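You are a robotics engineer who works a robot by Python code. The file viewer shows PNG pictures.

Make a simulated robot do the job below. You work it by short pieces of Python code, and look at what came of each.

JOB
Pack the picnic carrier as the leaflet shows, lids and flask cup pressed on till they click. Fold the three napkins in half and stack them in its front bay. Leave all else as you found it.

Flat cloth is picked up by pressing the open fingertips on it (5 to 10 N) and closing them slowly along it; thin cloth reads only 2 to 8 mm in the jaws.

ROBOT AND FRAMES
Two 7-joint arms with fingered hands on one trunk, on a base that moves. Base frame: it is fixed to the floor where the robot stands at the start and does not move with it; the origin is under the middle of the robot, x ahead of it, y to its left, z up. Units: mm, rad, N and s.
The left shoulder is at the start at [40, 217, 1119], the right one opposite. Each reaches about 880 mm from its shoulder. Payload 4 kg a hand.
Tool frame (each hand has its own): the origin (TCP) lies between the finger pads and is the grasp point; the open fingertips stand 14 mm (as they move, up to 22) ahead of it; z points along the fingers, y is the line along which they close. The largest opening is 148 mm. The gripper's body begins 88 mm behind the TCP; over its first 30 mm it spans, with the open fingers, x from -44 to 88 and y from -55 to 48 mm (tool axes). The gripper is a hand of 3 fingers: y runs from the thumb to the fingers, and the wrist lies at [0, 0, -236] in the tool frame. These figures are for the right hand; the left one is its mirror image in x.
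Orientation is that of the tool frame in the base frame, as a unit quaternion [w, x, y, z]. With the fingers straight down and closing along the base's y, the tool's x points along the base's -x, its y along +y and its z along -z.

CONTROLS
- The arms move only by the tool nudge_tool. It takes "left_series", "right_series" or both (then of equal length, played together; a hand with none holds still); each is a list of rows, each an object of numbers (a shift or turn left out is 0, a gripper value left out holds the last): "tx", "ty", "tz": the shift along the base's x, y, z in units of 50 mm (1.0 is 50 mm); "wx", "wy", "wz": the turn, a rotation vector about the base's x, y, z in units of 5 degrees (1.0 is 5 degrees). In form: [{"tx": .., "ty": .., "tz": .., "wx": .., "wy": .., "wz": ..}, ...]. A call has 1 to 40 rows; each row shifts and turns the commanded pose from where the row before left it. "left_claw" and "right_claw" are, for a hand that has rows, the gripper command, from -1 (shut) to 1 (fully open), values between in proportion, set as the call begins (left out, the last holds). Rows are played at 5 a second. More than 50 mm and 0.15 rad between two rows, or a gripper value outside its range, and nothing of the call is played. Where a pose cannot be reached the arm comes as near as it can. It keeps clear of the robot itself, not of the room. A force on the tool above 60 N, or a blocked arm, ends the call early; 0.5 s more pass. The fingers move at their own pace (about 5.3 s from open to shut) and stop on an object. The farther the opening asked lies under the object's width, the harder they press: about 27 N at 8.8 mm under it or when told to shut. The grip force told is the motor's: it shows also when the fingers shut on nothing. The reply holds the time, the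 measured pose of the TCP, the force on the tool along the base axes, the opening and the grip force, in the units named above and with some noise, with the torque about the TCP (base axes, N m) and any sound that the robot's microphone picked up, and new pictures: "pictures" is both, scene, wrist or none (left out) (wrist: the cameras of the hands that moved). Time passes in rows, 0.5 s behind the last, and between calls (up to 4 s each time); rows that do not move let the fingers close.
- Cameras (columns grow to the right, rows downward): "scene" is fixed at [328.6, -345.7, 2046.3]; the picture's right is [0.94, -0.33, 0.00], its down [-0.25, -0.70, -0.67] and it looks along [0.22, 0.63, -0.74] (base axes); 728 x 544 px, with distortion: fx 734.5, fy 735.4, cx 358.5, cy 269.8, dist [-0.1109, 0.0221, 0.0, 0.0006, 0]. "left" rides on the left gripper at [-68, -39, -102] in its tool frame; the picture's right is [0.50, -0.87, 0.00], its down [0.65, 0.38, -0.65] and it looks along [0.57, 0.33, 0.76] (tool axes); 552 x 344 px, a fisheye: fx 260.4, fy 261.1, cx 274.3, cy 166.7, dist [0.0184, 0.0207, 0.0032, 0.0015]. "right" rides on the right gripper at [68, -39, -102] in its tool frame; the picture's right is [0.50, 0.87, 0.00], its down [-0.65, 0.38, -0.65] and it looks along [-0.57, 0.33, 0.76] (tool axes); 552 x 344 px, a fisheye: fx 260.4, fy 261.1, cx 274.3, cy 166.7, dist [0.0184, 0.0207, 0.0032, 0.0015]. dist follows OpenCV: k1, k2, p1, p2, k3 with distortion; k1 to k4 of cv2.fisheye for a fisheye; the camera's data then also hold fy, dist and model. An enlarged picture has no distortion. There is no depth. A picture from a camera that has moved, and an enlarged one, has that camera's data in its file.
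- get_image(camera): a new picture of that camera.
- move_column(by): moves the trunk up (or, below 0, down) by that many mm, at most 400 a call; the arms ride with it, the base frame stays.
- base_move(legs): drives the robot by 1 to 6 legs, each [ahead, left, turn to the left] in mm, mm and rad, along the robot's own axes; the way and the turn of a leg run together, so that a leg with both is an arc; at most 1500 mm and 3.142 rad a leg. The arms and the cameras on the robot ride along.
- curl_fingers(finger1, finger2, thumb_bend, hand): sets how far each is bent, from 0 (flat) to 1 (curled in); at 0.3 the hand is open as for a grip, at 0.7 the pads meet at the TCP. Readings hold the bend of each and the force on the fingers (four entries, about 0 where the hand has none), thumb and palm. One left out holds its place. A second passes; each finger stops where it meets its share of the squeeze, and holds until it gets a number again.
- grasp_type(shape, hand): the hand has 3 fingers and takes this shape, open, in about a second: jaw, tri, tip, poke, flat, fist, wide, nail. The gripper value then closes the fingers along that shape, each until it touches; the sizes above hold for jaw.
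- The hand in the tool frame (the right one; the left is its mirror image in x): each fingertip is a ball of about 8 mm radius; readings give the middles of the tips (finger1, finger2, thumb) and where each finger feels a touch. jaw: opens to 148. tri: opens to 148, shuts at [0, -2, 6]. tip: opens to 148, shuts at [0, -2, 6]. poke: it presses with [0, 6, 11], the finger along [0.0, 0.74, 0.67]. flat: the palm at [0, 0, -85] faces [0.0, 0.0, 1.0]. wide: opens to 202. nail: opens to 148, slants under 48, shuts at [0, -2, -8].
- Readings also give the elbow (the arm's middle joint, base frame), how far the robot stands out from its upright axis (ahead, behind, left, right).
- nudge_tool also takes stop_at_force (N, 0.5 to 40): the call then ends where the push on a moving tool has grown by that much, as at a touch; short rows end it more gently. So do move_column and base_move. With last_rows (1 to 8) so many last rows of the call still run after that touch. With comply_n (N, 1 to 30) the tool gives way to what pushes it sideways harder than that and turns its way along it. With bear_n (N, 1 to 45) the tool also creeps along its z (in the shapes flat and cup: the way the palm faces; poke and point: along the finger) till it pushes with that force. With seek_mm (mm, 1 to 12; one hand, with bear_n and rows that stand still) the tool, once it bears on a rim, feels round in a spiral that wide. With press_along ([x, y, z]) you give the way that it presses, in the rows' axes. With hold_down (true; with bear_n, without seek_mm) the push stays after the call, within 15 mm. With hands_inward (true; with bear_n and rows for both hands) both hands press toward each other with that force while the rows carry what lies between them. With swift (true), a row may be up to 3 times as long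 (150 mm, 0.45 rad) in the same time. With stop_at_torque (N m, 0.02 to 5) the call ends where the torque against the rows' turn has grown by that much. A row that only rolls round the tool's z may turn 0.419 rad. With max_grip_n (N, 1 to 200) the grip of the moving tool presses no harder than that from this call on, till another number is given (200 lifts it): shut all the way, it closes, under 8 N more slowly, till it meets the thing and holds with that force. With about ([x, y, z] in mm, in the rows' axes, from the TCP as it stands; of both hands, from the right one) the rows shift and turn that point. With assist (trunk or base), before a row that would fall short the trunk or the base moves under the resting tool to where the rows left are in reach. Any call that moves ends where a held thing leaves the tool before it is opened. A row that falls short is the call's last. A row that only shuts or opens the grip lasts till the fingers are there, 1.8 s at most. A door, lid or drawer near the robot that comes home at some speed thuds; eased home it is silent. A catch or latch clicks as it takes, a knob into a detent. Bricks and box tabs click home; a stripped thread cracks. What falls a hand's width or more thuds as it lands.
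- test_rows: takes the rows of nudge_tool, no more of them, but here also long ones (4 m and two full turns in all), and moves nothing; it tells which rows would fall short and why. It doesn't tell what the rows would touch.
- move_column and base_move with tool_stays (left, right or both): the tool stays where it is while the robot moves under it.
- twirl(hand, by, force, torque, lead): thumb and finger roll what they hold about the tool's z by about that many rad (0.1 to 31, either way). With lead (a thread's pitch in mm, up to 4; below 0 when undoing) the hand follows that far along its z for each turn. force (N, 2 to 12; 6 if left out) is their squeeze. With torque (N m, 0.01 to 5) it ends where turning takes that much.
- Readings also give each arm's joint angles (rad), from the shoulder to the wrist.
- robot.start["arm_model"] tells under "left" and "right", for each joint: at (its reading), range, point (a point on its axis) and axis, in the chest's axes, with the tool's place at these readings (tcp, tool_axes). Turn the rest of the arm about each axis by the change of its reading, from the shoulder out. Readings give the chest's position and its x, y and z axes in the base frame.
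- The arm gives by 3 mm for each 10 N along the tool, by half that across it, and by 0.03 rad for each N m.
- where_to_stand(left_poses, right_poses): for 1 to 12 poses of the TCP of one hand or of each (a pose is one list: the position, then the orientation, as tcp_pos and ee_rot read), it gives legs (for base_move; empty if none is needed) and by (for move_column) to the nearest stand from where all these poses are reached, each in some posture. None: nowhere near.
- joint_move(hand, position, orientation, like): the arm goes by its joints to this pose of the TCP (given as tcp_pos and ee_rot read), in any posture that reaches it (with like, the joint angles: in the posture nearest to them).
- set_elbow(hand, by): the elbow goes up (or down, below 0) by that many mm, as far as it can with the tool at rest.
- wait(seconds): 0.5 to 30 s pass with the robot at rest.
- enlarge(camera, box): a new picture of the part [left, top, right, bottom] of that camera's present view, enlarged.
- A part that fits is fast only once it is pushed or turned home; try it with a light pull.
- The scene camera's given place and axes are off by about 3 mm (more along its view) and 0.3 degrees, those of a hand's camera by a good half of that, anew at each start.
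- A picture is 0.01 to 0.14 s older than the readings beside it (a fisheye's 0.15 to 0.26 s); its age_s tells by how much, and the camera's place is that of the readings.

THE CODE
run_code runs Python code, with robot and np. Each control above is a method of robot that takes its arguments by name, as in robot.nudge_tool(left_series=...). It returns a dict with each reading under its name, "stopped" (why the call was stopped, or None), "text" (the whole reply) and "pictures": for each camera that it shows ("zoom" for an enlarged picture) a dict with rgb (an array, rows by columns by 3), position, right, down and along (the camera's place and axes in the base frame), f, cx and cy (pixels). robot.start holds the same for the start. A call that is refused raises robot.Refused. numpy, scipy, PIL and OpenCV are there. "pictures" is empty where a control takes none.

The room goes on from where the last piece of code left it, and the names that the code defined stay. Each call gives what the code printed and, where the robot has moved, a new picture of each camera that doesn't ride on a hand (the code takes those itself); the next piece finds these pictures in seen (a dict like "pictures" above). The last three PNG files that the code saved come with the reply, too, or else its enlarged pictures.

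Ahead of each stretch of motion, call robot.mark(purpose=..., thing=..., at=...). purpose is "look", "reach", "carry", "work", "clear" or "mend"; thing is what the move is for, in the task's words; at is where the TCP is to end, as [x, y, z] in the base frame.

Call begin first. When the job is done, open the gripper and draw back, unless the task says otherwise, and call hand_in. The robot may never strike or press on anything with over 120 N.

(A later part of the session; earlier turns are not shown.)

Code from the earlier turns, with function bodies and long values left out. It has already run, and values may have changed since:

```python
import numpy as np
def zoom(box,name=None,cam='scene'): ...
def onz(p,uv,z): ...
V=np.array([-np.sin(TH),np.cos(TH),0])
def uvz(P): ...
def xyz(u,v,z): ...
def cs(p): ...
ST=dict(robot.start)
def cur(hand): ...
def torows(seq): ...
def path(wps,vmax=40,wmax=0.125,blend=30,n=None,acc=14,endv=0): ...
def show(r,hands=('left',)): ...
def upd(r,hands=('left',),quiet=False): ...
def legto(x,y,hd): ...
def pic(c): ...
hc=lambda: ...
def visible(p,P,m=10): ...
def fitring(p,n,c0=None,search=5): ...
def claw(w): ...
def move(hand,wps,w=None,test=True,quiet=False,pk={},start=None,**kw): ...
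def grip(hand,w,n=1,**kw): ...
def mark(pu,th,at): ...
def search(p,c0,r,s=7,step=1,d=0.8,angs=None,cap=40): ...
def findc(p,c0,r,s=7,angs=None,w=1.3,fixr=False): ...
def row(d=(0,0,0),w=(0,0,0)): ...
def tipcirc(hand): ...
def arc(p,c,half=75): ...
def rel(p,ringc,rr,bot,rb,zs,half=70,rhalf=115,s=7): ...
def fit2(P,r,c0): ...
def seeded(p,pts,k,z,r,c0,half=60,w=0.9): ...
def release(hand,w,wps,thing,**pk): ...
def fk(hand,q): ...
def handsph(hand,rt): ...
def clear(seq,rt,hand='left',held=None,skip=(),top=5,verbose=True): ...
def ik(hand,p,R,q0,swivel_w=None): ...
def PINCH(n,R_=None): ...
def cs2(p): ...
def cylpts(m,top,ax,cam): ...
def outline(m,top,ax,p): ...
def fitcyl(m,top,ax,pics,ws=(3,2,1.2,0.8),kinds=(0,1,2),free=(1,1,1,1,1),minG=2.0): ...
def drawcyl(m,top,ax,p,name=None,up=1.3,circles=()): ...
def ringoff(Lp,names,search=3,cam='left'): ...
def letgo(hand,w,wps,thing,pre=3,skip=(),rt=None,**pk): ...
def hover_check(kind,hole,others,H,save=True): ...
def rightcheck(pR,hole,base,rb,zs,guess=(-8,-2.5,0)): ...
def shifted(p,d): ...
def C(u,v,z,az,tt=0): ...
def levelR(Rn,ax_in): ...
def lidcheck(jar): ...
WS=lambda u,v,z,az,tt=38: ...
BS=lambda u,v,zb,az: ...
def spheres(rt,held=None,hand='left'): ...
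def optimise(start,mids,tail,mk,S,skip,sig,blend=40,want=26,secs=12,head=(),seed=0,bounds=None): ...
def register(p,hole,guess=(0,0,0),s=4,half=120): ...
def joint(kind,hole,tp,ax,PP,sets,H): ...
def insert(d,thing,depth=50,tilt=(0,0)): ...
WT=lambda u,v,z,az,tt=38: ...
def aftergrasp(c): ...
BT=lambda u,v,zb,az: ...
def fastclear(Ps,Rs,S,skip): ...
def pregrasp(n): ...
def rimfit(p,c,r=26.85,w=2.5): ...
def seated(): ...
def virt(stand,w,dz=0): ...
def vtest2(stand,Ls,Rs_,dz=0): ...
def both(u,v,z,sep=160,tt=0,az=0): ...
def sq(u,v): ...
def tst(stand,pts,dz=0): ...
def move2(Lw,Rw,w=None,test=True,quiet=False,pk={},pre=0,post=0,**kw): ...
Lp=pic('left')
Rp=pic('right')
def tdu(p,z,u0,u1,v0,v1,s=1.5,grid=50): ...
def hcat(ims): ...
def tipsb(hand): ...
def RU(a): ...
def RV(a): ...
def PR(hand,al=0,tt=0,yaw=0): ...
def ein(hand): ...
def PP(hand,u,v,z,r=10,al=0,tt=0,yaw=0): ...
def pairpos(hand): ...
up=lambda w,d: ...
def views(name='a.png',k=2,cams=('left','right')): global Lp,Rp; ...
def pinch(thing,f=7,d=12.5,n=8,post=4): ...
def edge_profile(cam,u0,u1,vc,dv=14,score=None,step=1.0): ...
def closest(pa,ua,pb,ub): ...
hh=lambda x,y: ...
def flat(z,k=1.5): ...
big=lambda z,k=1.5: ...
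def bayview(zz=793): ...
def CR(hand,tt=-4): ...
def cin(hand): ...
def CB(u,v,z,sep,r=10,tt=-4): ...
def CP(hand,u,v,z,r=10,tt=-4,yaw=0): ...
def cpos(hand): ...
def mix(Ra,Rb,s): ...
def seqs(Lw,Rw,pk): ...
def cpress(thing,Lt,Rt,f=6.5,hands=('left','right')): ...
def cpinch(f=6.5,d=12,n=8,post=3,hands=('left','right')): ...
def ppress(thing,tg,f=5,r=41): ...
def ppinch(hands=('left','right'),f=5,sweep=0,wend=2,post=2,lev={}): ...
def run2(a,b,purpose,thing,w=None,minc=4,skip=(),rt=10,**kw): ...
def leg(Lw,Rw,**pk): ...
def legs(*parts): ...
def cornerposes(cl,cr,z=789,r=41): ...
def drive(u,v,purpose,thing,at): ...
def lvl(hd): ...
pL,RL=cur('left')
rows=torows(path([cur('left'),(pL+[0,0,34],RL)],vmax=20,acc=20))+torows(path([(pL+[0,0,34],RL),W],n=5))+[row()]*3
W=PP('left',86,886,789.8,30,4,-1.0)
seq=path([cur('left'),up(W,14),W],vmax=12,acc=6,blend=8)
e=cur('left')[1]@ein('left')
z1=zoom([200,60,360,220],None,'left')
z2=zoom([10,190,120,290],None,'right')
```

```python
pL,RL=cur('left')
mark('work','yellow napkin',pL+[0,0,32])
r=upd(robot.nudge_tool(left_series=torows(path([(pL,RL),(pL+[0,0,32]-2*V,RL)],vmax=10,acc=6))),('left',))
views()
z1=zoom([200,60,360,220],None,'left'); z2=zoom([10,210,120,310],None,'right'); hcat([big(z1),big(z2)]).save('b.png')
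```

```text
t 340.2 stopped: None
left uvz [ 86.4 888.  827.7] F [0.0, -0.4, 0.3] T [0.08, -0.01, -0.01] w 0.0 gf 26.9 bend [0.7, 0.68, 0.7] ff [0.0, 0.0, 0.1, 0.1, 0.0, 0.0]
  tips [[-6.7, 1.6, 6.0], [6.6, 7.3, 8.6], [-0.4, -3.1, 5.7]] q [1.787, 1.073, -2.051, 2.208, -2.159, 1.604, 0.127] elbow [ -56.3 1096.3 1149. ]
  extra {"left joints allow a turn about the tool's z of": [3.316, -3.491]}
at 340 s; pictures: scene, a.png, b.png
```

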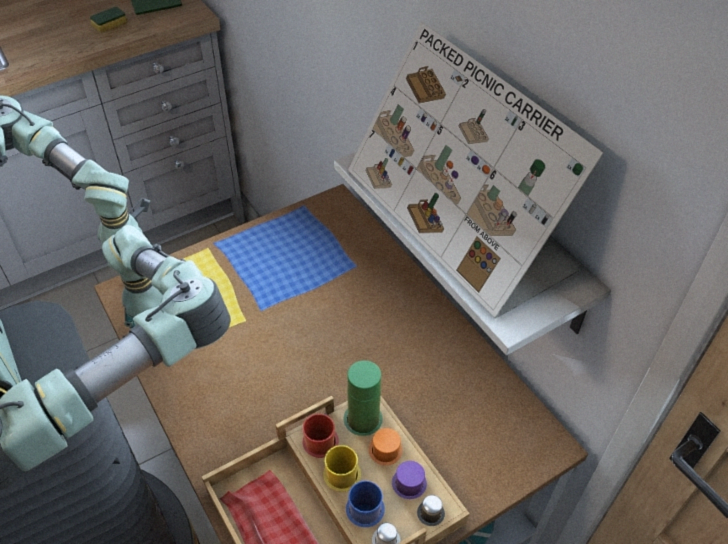

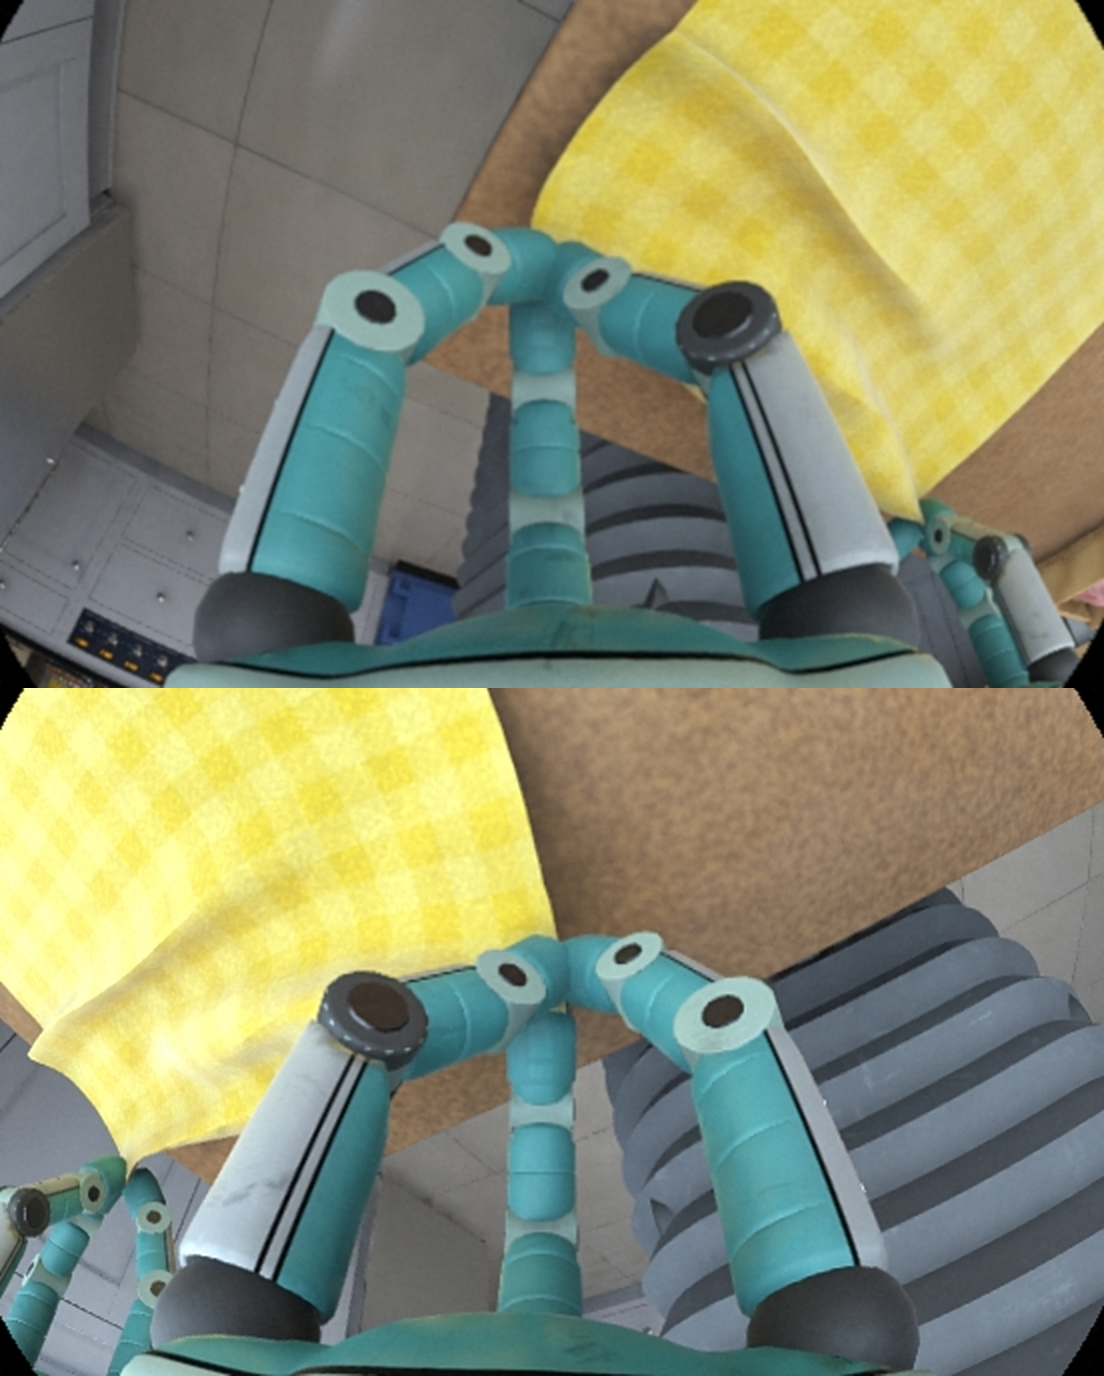

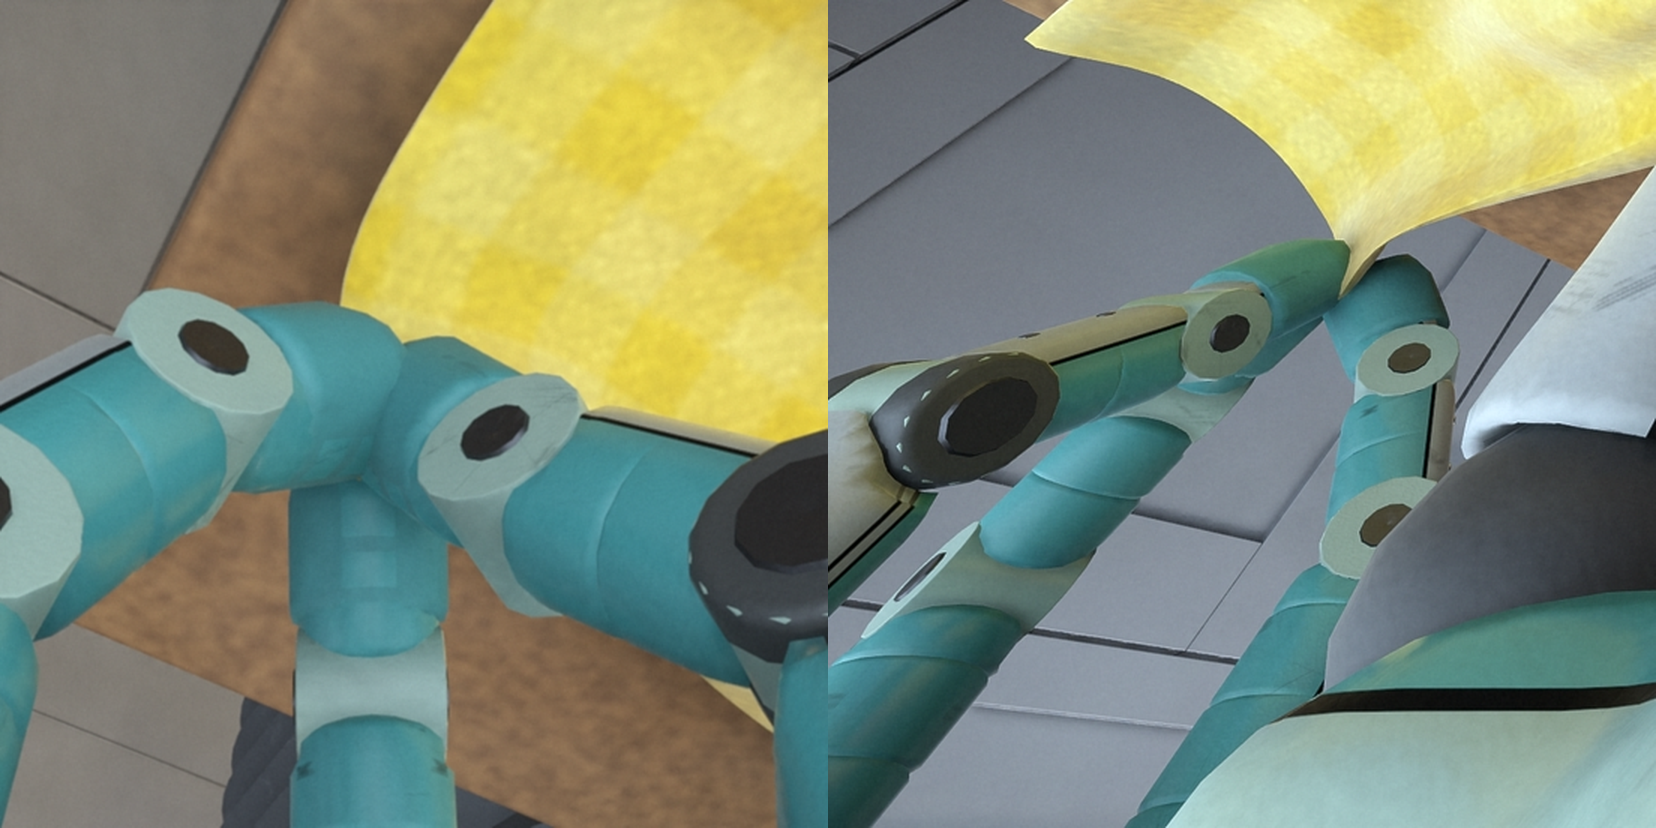

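```python
pL,RL=cur('left'); pR,RR=cur('right')
RL0,RR0=PR('left',4),PR('right',4)
way=[(110,886,900,0),(120,884,1020,3),(90,850,1095,8),(20,640,1100,10)]
Lw=[(xyz(u,v,z),RV(t)@RL0) for u,v,z,t in way]; Rw=[(xyz(u,v-218,z-3),RV(t)@RR0) for u,v,z,t in way]
a,b=legs((Lw,Rw,dict(vmax=24,acc=6,blend=40)))
r=run2(a,b,'carry','yellow napkin',skip=('table',))
if r:
    views()
    print(ST['left_grasp_force'],ST['right_grasp_force'])
```

```text
clearance: [(347, 'shelf', 'cam', 21.3), (399, 'wF', 'th', 26.0)] of 26
  clearance: [(263, 'shelf', 'cam', 10.0), (270, 'wF', 'f1', 26.0)] of 26
t 346.8 stopped: None
left uvz [  20.2  639.2 1100.2] F [0.3, -0.1, 0.0] T [0.02, 0.03, 0.01] w 0.0 gf 27.0 bend [0.7, 0.68, 0.7] ff [0.1, 0.1, 0.1, 0.1, 0.0, 0.0]
  tips [[-6.7, 1.6, 6.0], [6.6, 7.3, 8.6], [-0.4, -3.1, 5.7]] q [2.201, 0.398, -1.6, 1.983, -1.428, 1.969, 0.384] elbow [  29.3  901.7 1325. ]
right uvz [  19.8  422.1 1097. ] F [0.2, -0.1, 0.0] T [0.04, -0.01, 0.0] w 0.8 gf 27.0 bend [0.7, 0.7, 0.7] ff [0.0, 0.0, 0.0, 0.0, 0.0, 0.0]
  tips [[2.6, 10.4, 7.0], [-11.5, 7.2, -1.2], [0.3, 0.6, 4.2]] q [2.178, 0.625, -1.58, 2.091, -1.529, 2.11, 0.243] elbow [   5.5  165.1 1299. ]
  extra {"left joints allow a turn about the tool's z of": [3.316, -3.142], "right joints allow a turn about the tool's z of": [2.793, -3.142]}
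27.0 27.0
at 347 s; pictures: scene, a.png
```

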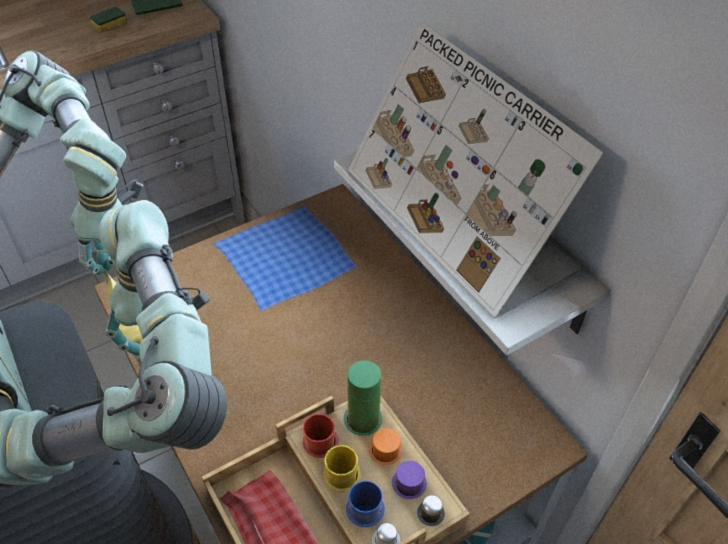

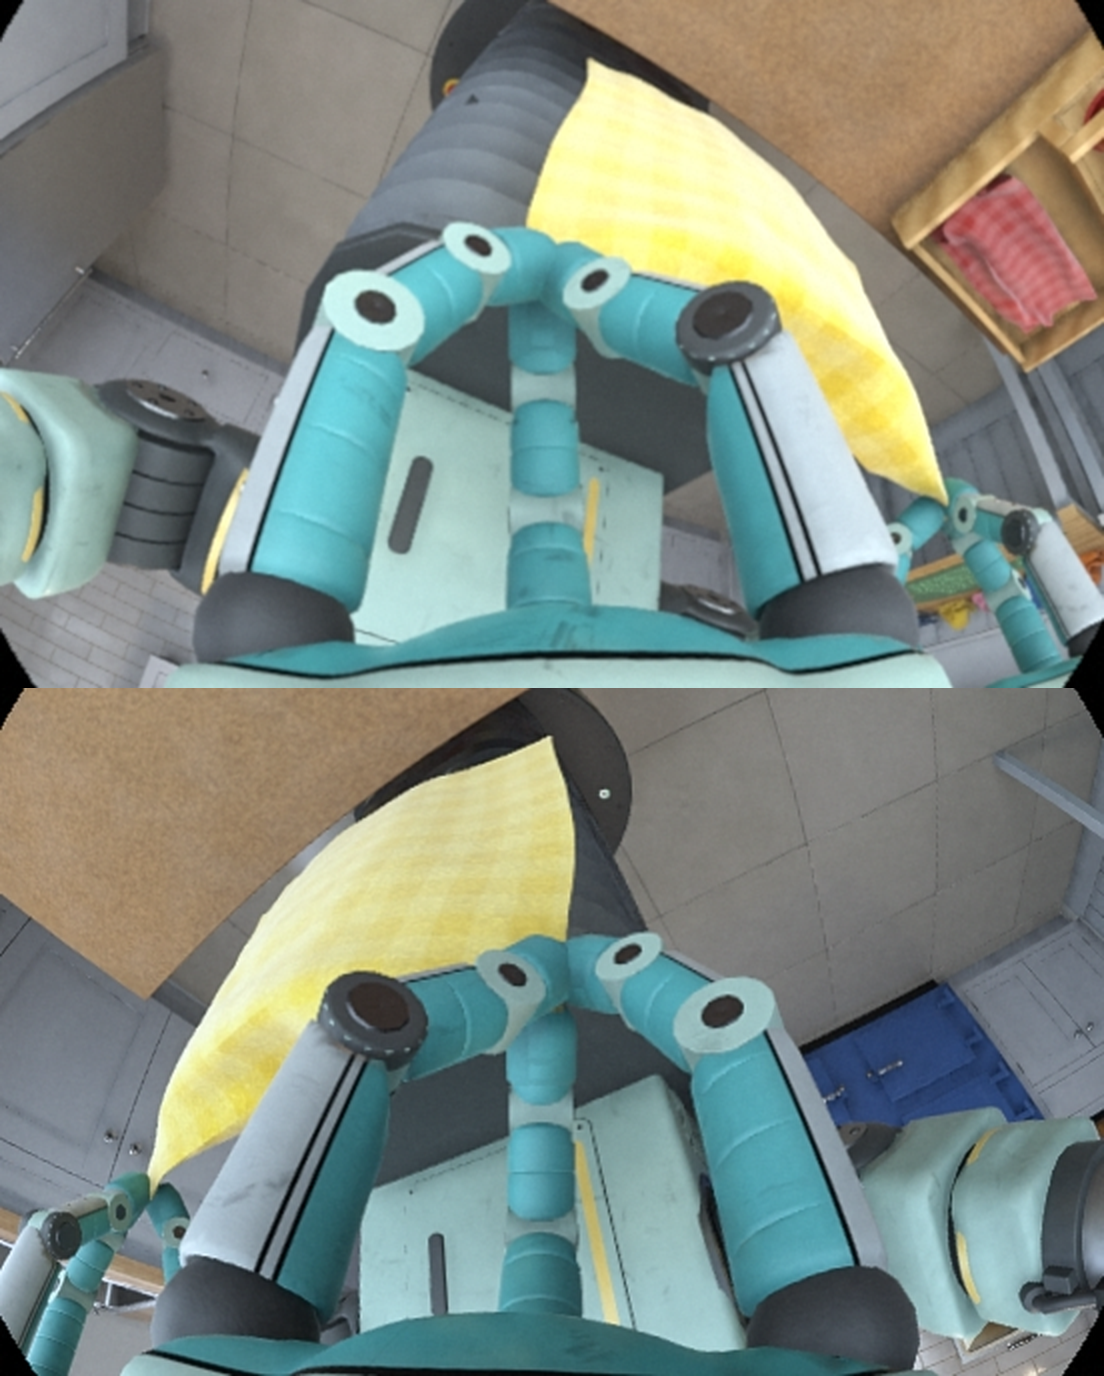

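```python
print('bl',closest(Lp,hh(590,58),Rp,hh(262,226)),'br',closest(Lp,hh(857,267),Rp,hh(551,48)))
for zz in (870,850): print(zz,np.round(uvz(onz(Lp,np.array([hh(590,58)]),zz))),np.round(uvz(onz(Rp,np.array([hh(551,48)]),zz))))
r=drive(-292,350,'carry','yellow napkin',xyz(166,274,890))
views()
print('bl',closest(Lp,hh(590,58),Rp,hh(262,226)), ST['left_grasp_force'],ST['right_grasp_force'])
hcat([tdu(Lp,829,-20,260,-10,350,2,20),tdu(Rp,829,-20,260,-10,350,2,20)]).save('b.png')
```

```text
bl (array([  6.9, 638.4, 865.4]), np.float64(4.7)) br (array([  3. , 394.3, 889.9]), np.float64(3.2))
870 [  6. 639. 870.] [ -2. 395. 870.]
850 [ -0. 637. 850.] [ -9. 395. 850.]
t 349.4 None base [-290.2  356.3    0. ] -0.001 [  21.  425. 1100.] [  22.  207. 1097.]
bl (array([  7.4, 424.5, 864.1]), np.float64(5.4)) 26.8 26.5
at 350 s; pictures: scene, a.png, b.png
```

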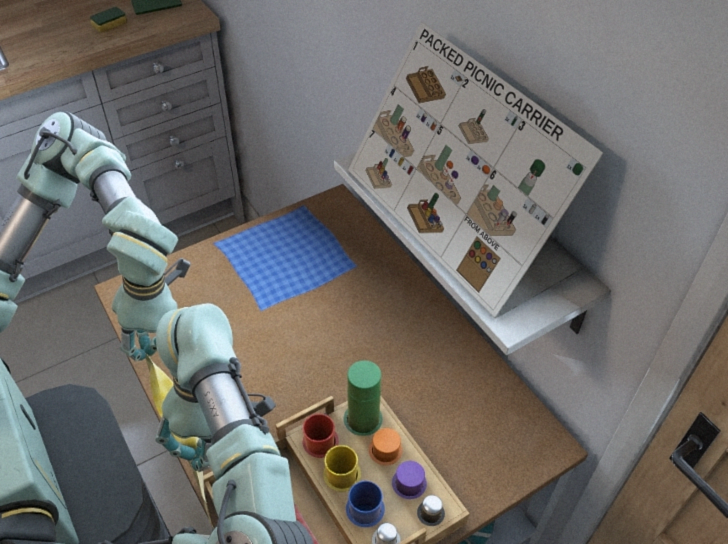

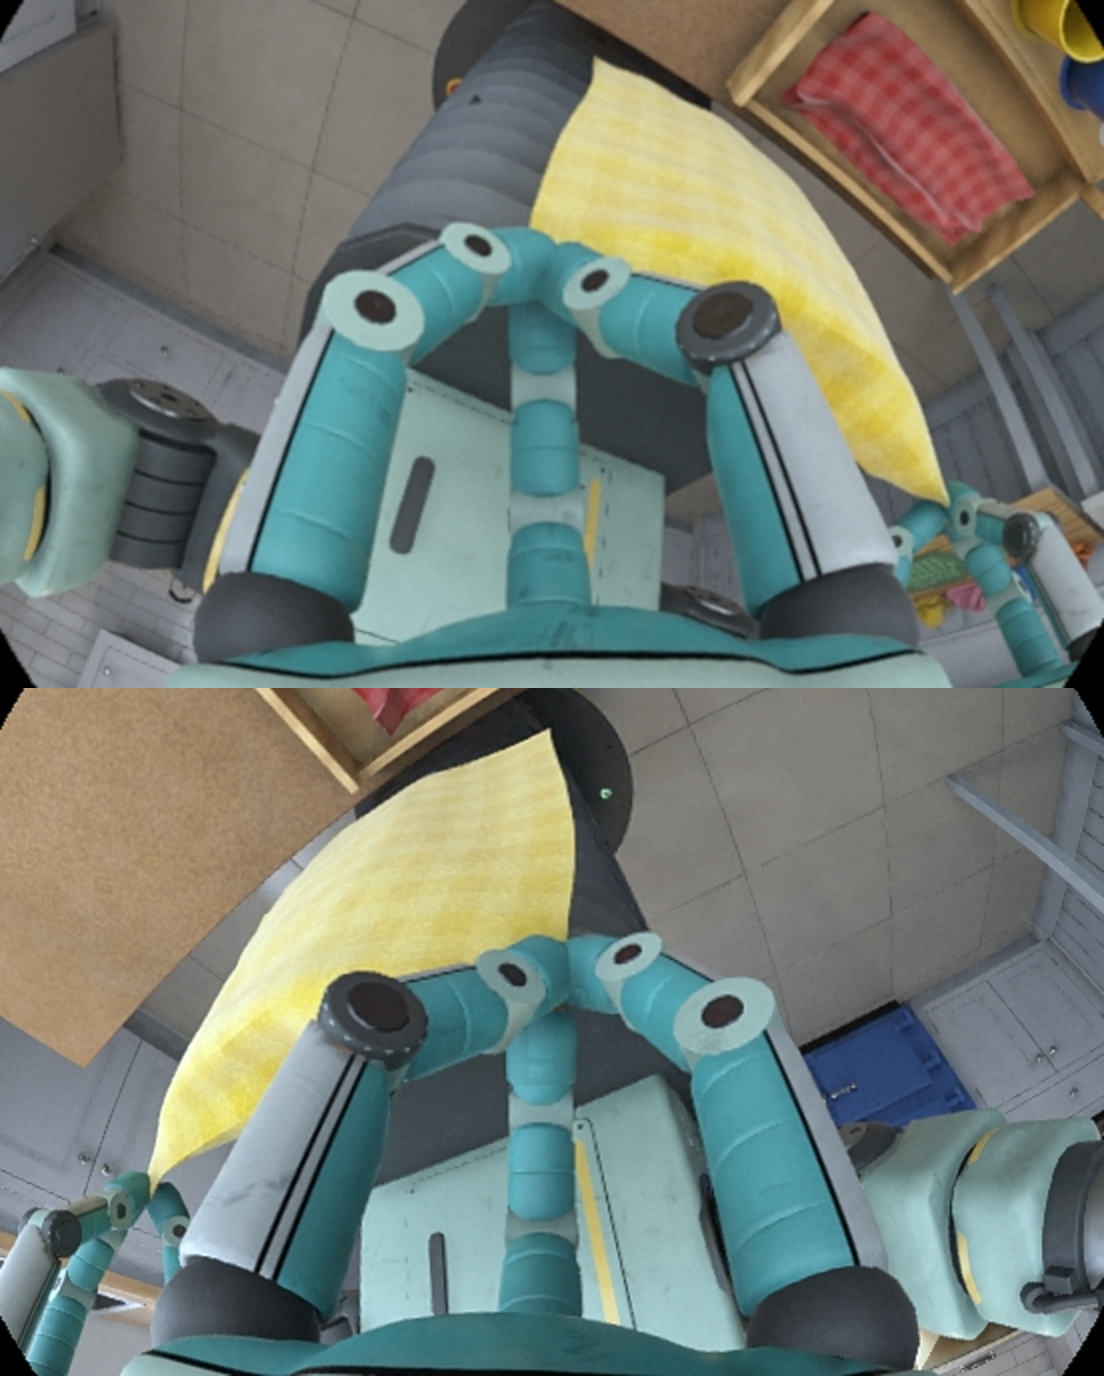

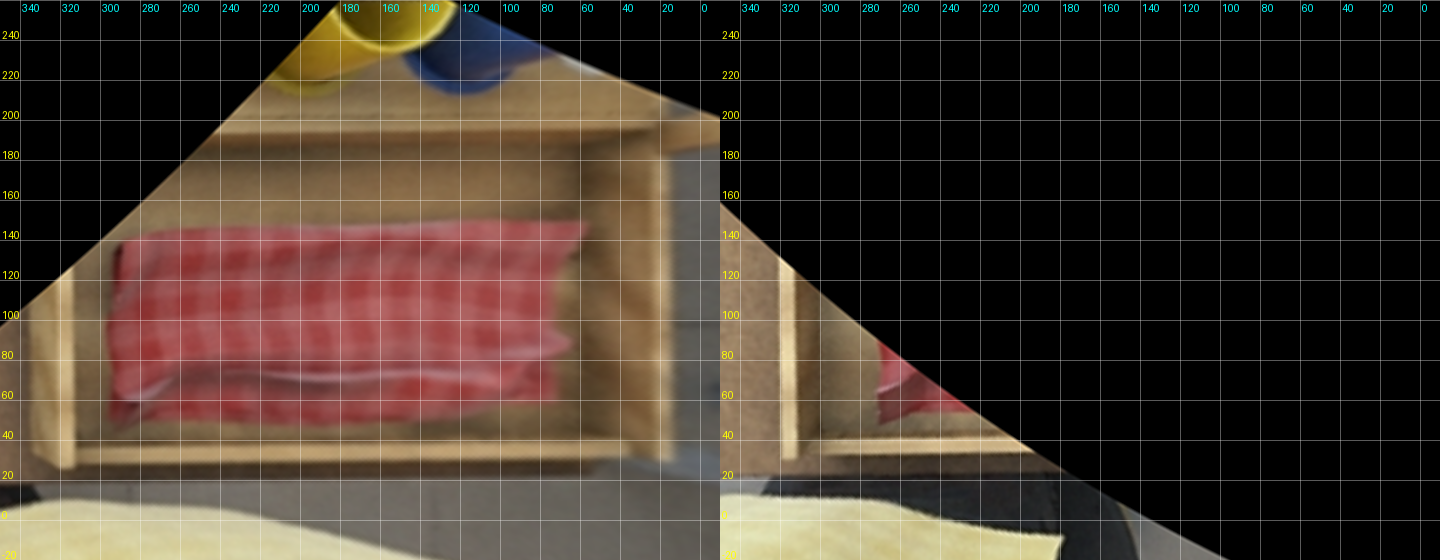

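```python
def drape(thing,L,R,dz,zend=892,uend=168):
    way=[(-6,1075,12),(-6,1000,12),(-2,945,14),(32,908,14),(90,892,12),(140,zend-4,10),(uend,zend,10)]
    Lw=[(xyz(u,L,z),RV(t)@RL0) for u,z,t in way]; Rw=[(xyz(u,R,z-dz),RV(t)@RR0) for u,z,t in way]
    a,b=legs((Lw[:2],Rw[:2],dict(vmax=24,acc=8,blend=45,endv=14)),(Lw[2:],Rw[2:],dict(vmax=15,acc=20,blend=18)))
    return run2(a,b,'carry',thing)
r=drape('yellow napkin',276,58,13)
if r: z=bayview(800)
```

```text
clearance: [(25, 'rtum', 'th', 29.0), (26, 'hL', 'f1', 29.0)] of 29
  clearance: [(17, 'hR', 'f1', 29.0), (26, 'btum', 'th', 29.0)] of 29
t 357.9 stopped: None
left uvz [168.  275.4 892. ] F [0.3, 0.1, -0.2] T [-0.05, 0.04, 0.01] w 0.0 gf 27.2 bend [0.7, 0.68, 0.7] ff [0.1, 0.1, 0.0, 0.0, 0.0, 0.0]
  tips [[-6.7, 1.6, 6.0], [6.6, 7.3, 8.6], [-0.4, -3.1, 5.7]] q [1.805, -0.087, -1.922, 1.299, -1.593, 1.682, 0.218] elbow [ 102.5  512.9 1195. ]
right uvz [168.1  57.4 878.5] F [-0.2, -0.3, 0.2] T [0.07, -0.06, 0.0] w 0.8 gf 26.8 bend [0.7, 0.7, 0.7] ff [0.0, 0.1, 0.0, 0.1, 0.0, 0.0]
  tips [[2.6, 10.4, 7.0], [-11.5, 7.2, -1.2], [0.3, 0.6, 4.2]] q [1.789, 0.853, -1.918, 1.773, -1.962, 1.848, -0.239] elbow [   8.1 -117.9 1167. ]
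  extra {"left joints allow a turn about the tool's z of": [3.142, -2.793], "right joints allow a turn about the tool's z of": [3.84, -2.793]}
at 358 s; pictures: scene, a.png, b.png, c.png
```

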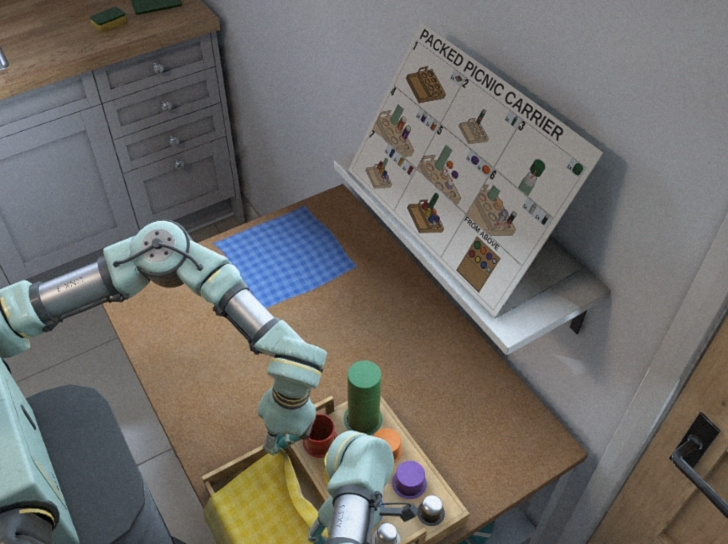

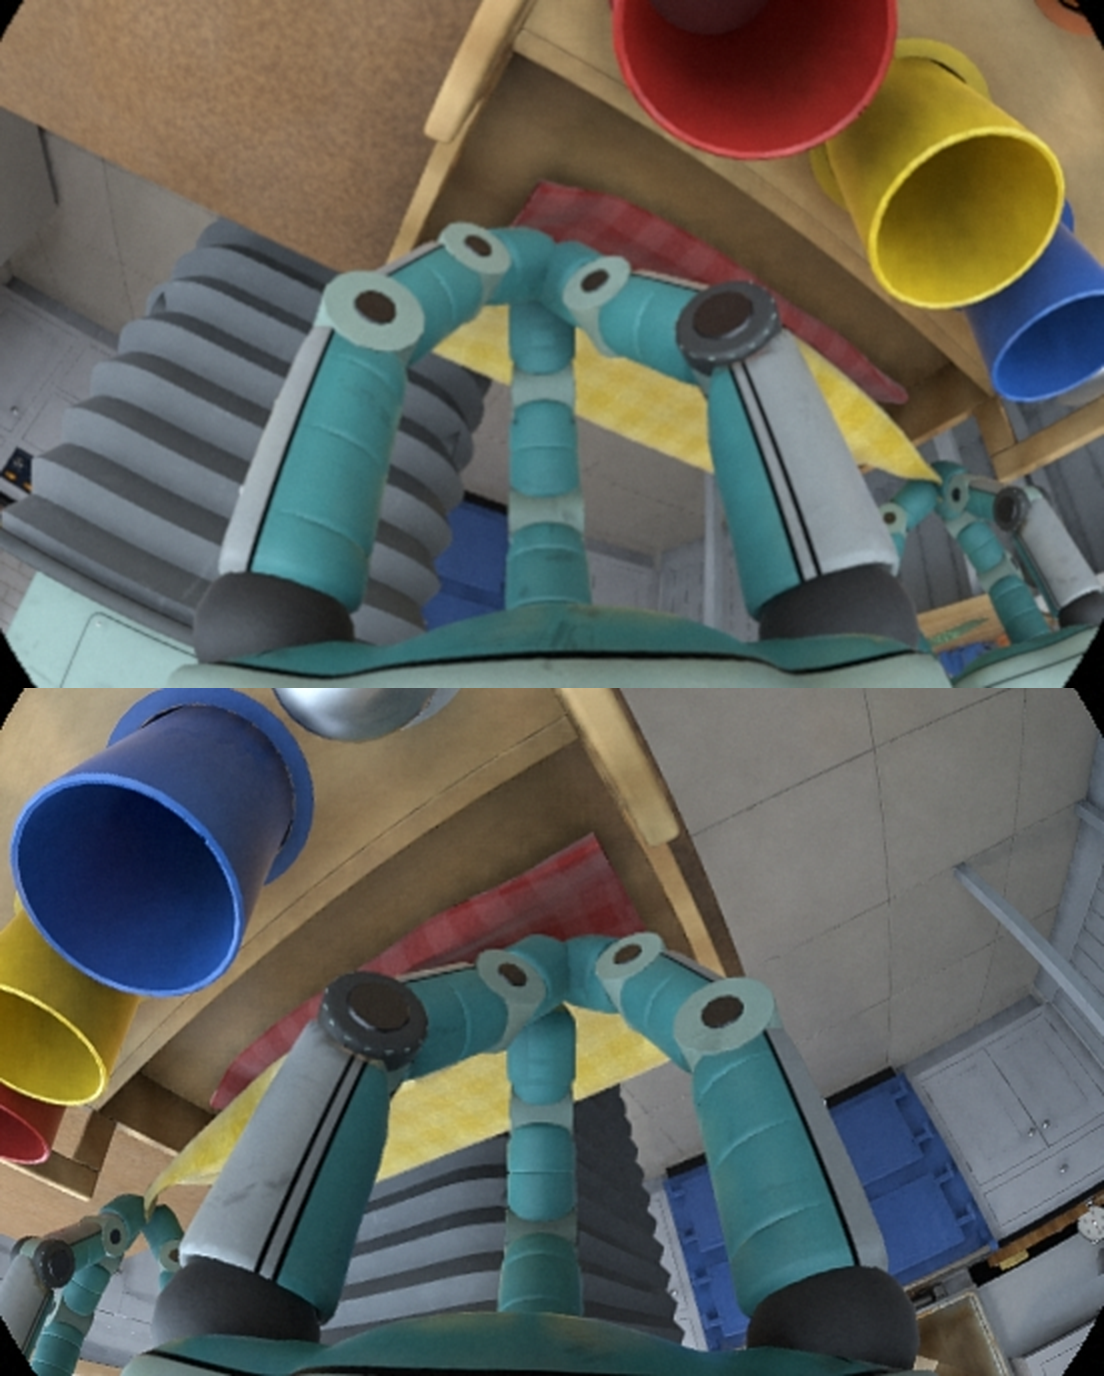

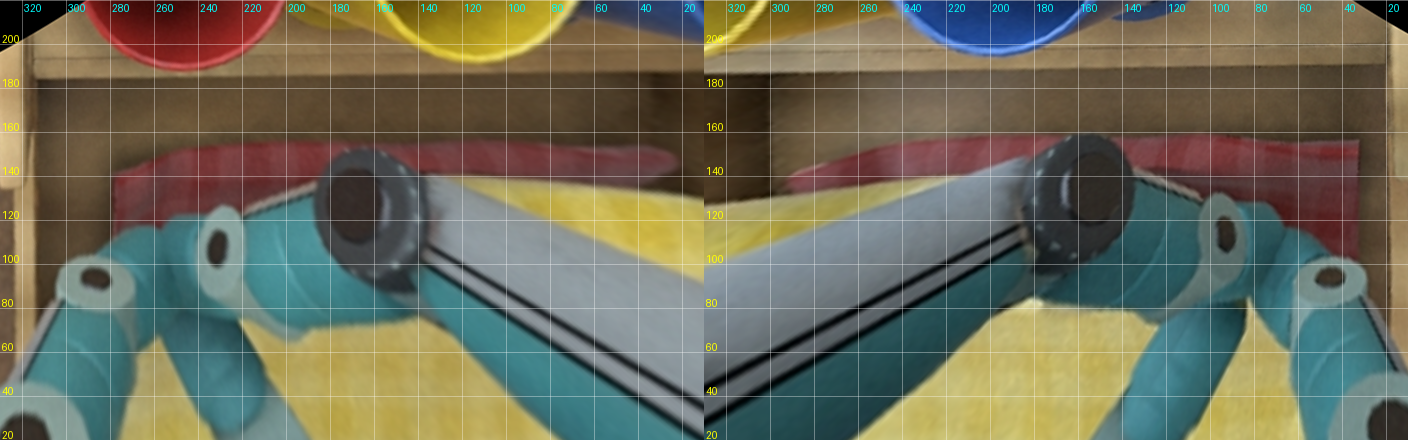

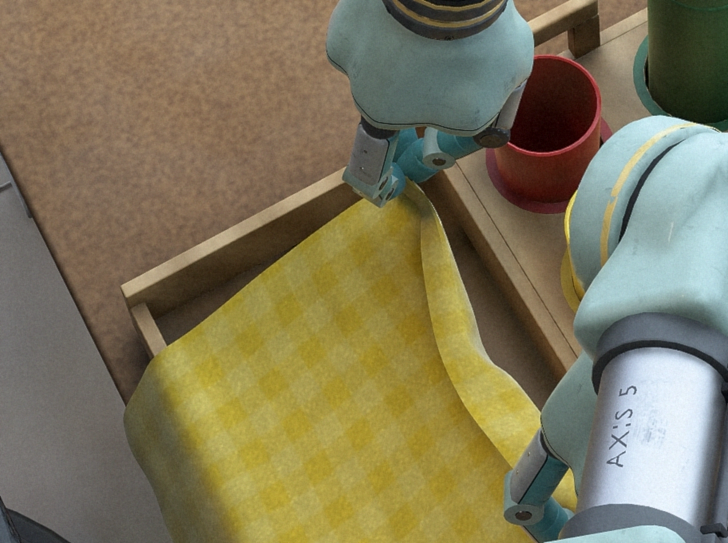

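```python
z=bayview(800); print(np.round(uvz(cur('left')[0]),1),np.round(uvz(cur('right')[0]),1))
```

```text
[168.  275.4 892. ] [168.1  57.4 878.5]
at 358 s; pictures: a.png, b.png, c.png
```

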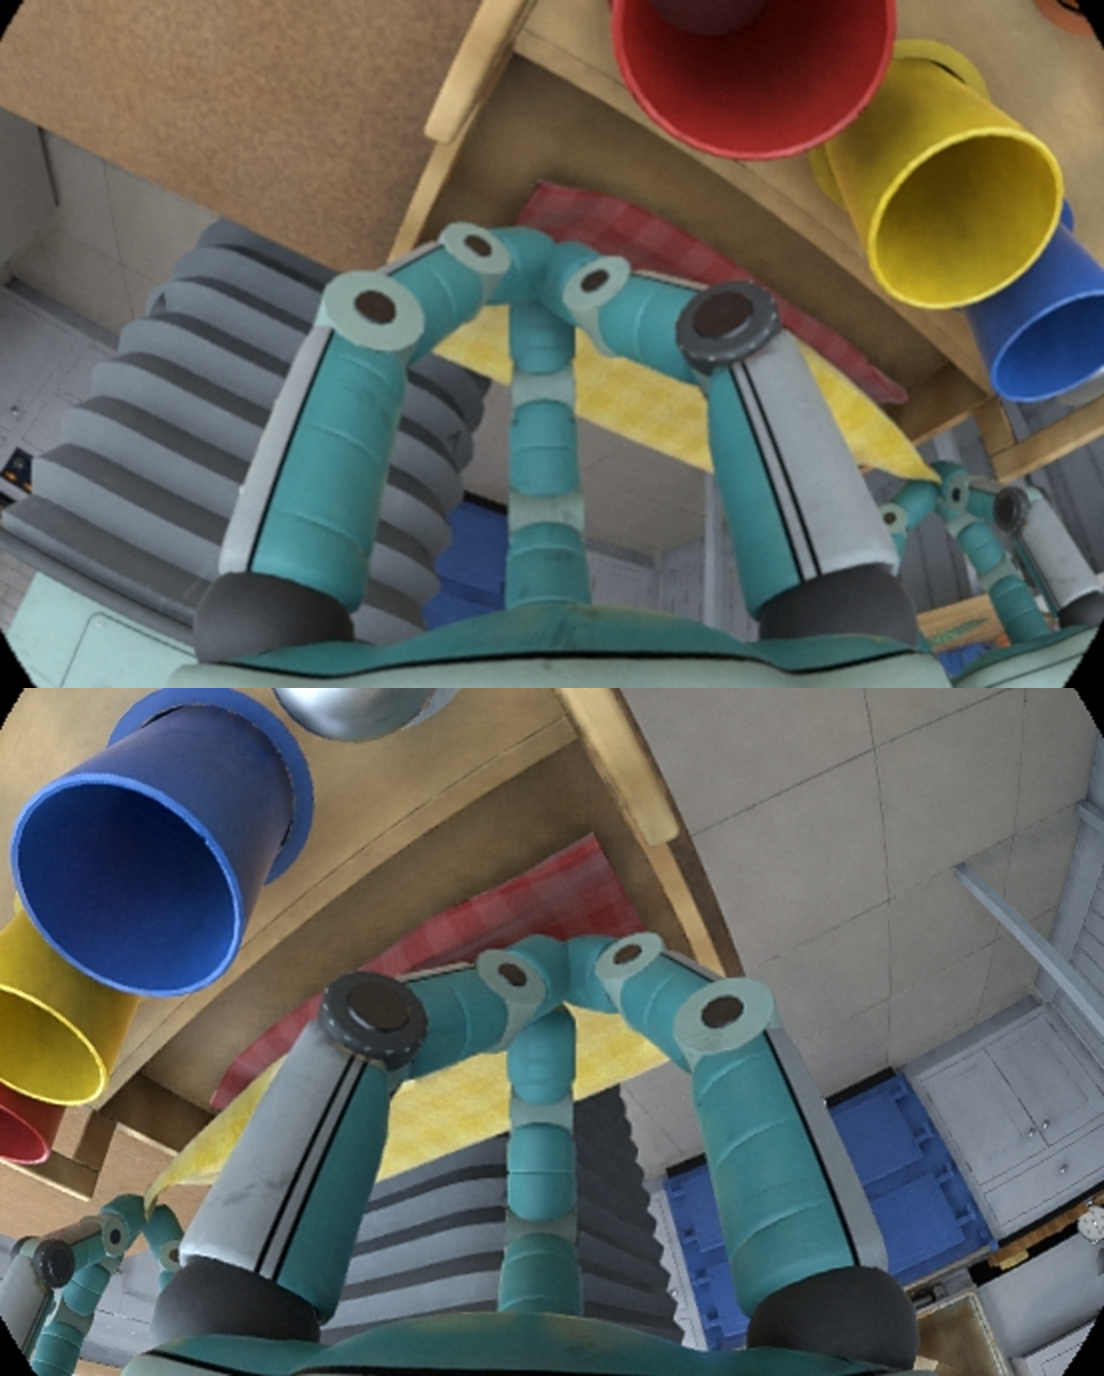

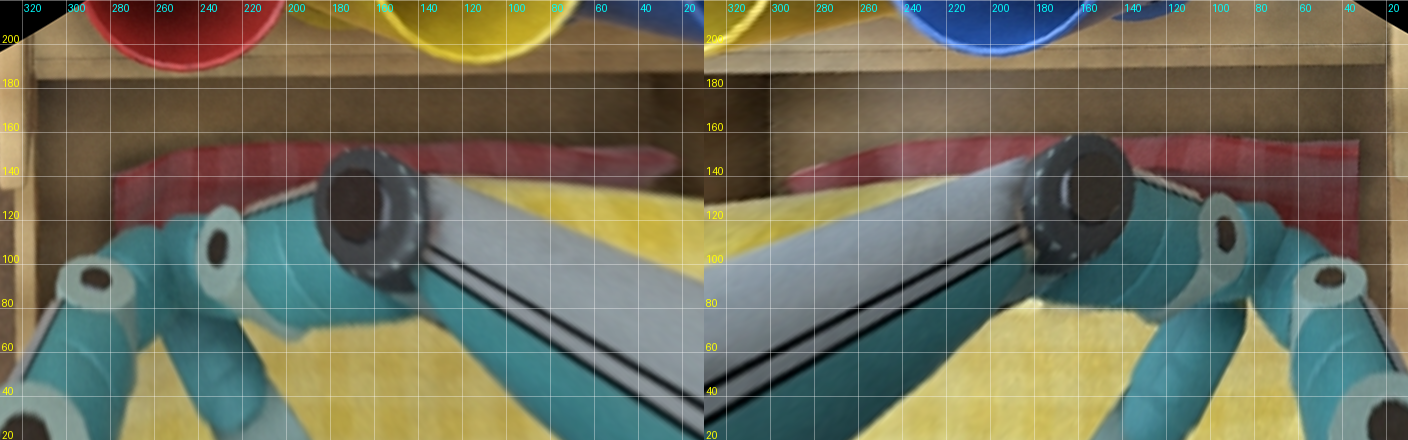

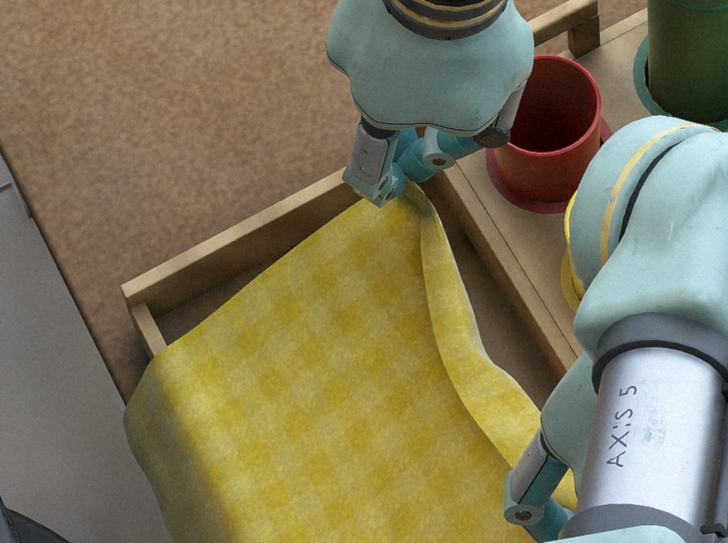

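```python
def way2(way,L,R,dz,**pk):
    Lw=[(xyz(u,L,z),RV(t)@RL0) for u,z,t in way]; Rw=[(xyz(u,R,z-dz),RV(t)@RR0) for u,z,t in way]
    return (Lw,Rw,pk)
a,b=legs(way2([(178,950,10)],275.4,57.4,13.5,vmax=10,acc=8))
r=run2(a,b,'carry','yellow napkin')
z=bayview(800)
```

```text
clearance: [(25, 'rtum', 'th', 0.0), (26, 'hL', 'f1', 0.0)] of 8
  clearance: [(16, 'hR', 'f1', 0.0), (26, 'btum', 'th', 0.0)] of 8
t 360.9 stopped: None
left uvz [177.9 274.9 949.8] F [0.4, -0.4, -0.3] T [0.06, 0.05, -0.02] w 0.0 gf 26.9 bend [0.7, 0.68, 0.7] ff [0.1, 0.0, 0.1, 0.1, 0.0, 0.1]
  tips [[-6.7, 1.6, 6.0], [6.6, 7.3, 8.6], [-0.4, -3.1, 5.7]] q [1.906, -0.098, -1.902, 1.227, -1.546, 1.792, 0.106] elbow [  92.5  508.7 1230. ]
right uvz [178.   57.3 936.5] F [0.4, -0.1, -0.2] T [0.03, 0.03, -0.02] w 0.8 gf 26.9 bend [0.7, 0.7, 0.7] ff [0.0, 0.1, 0.1, 0.0, 0.1, 0.0]
  tips [[2.6, 10.4, 7.0], [-11.5, 7.2, -1.2], [0.3, 0.6, 4.2]] q [1.911, 0.827, -1.922, 1.717, -1.923, 1.967, -0.339] elbow [   6.3 -111.4 1200. ]
  extra {"left joints allow a turn about the tool's z of": [2.967, -2.793], "right joints allow a turn about the tool's z of": [3.84, -2.618]}
at 361 s; pictures: scene, a.png, b.png, c.png
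```

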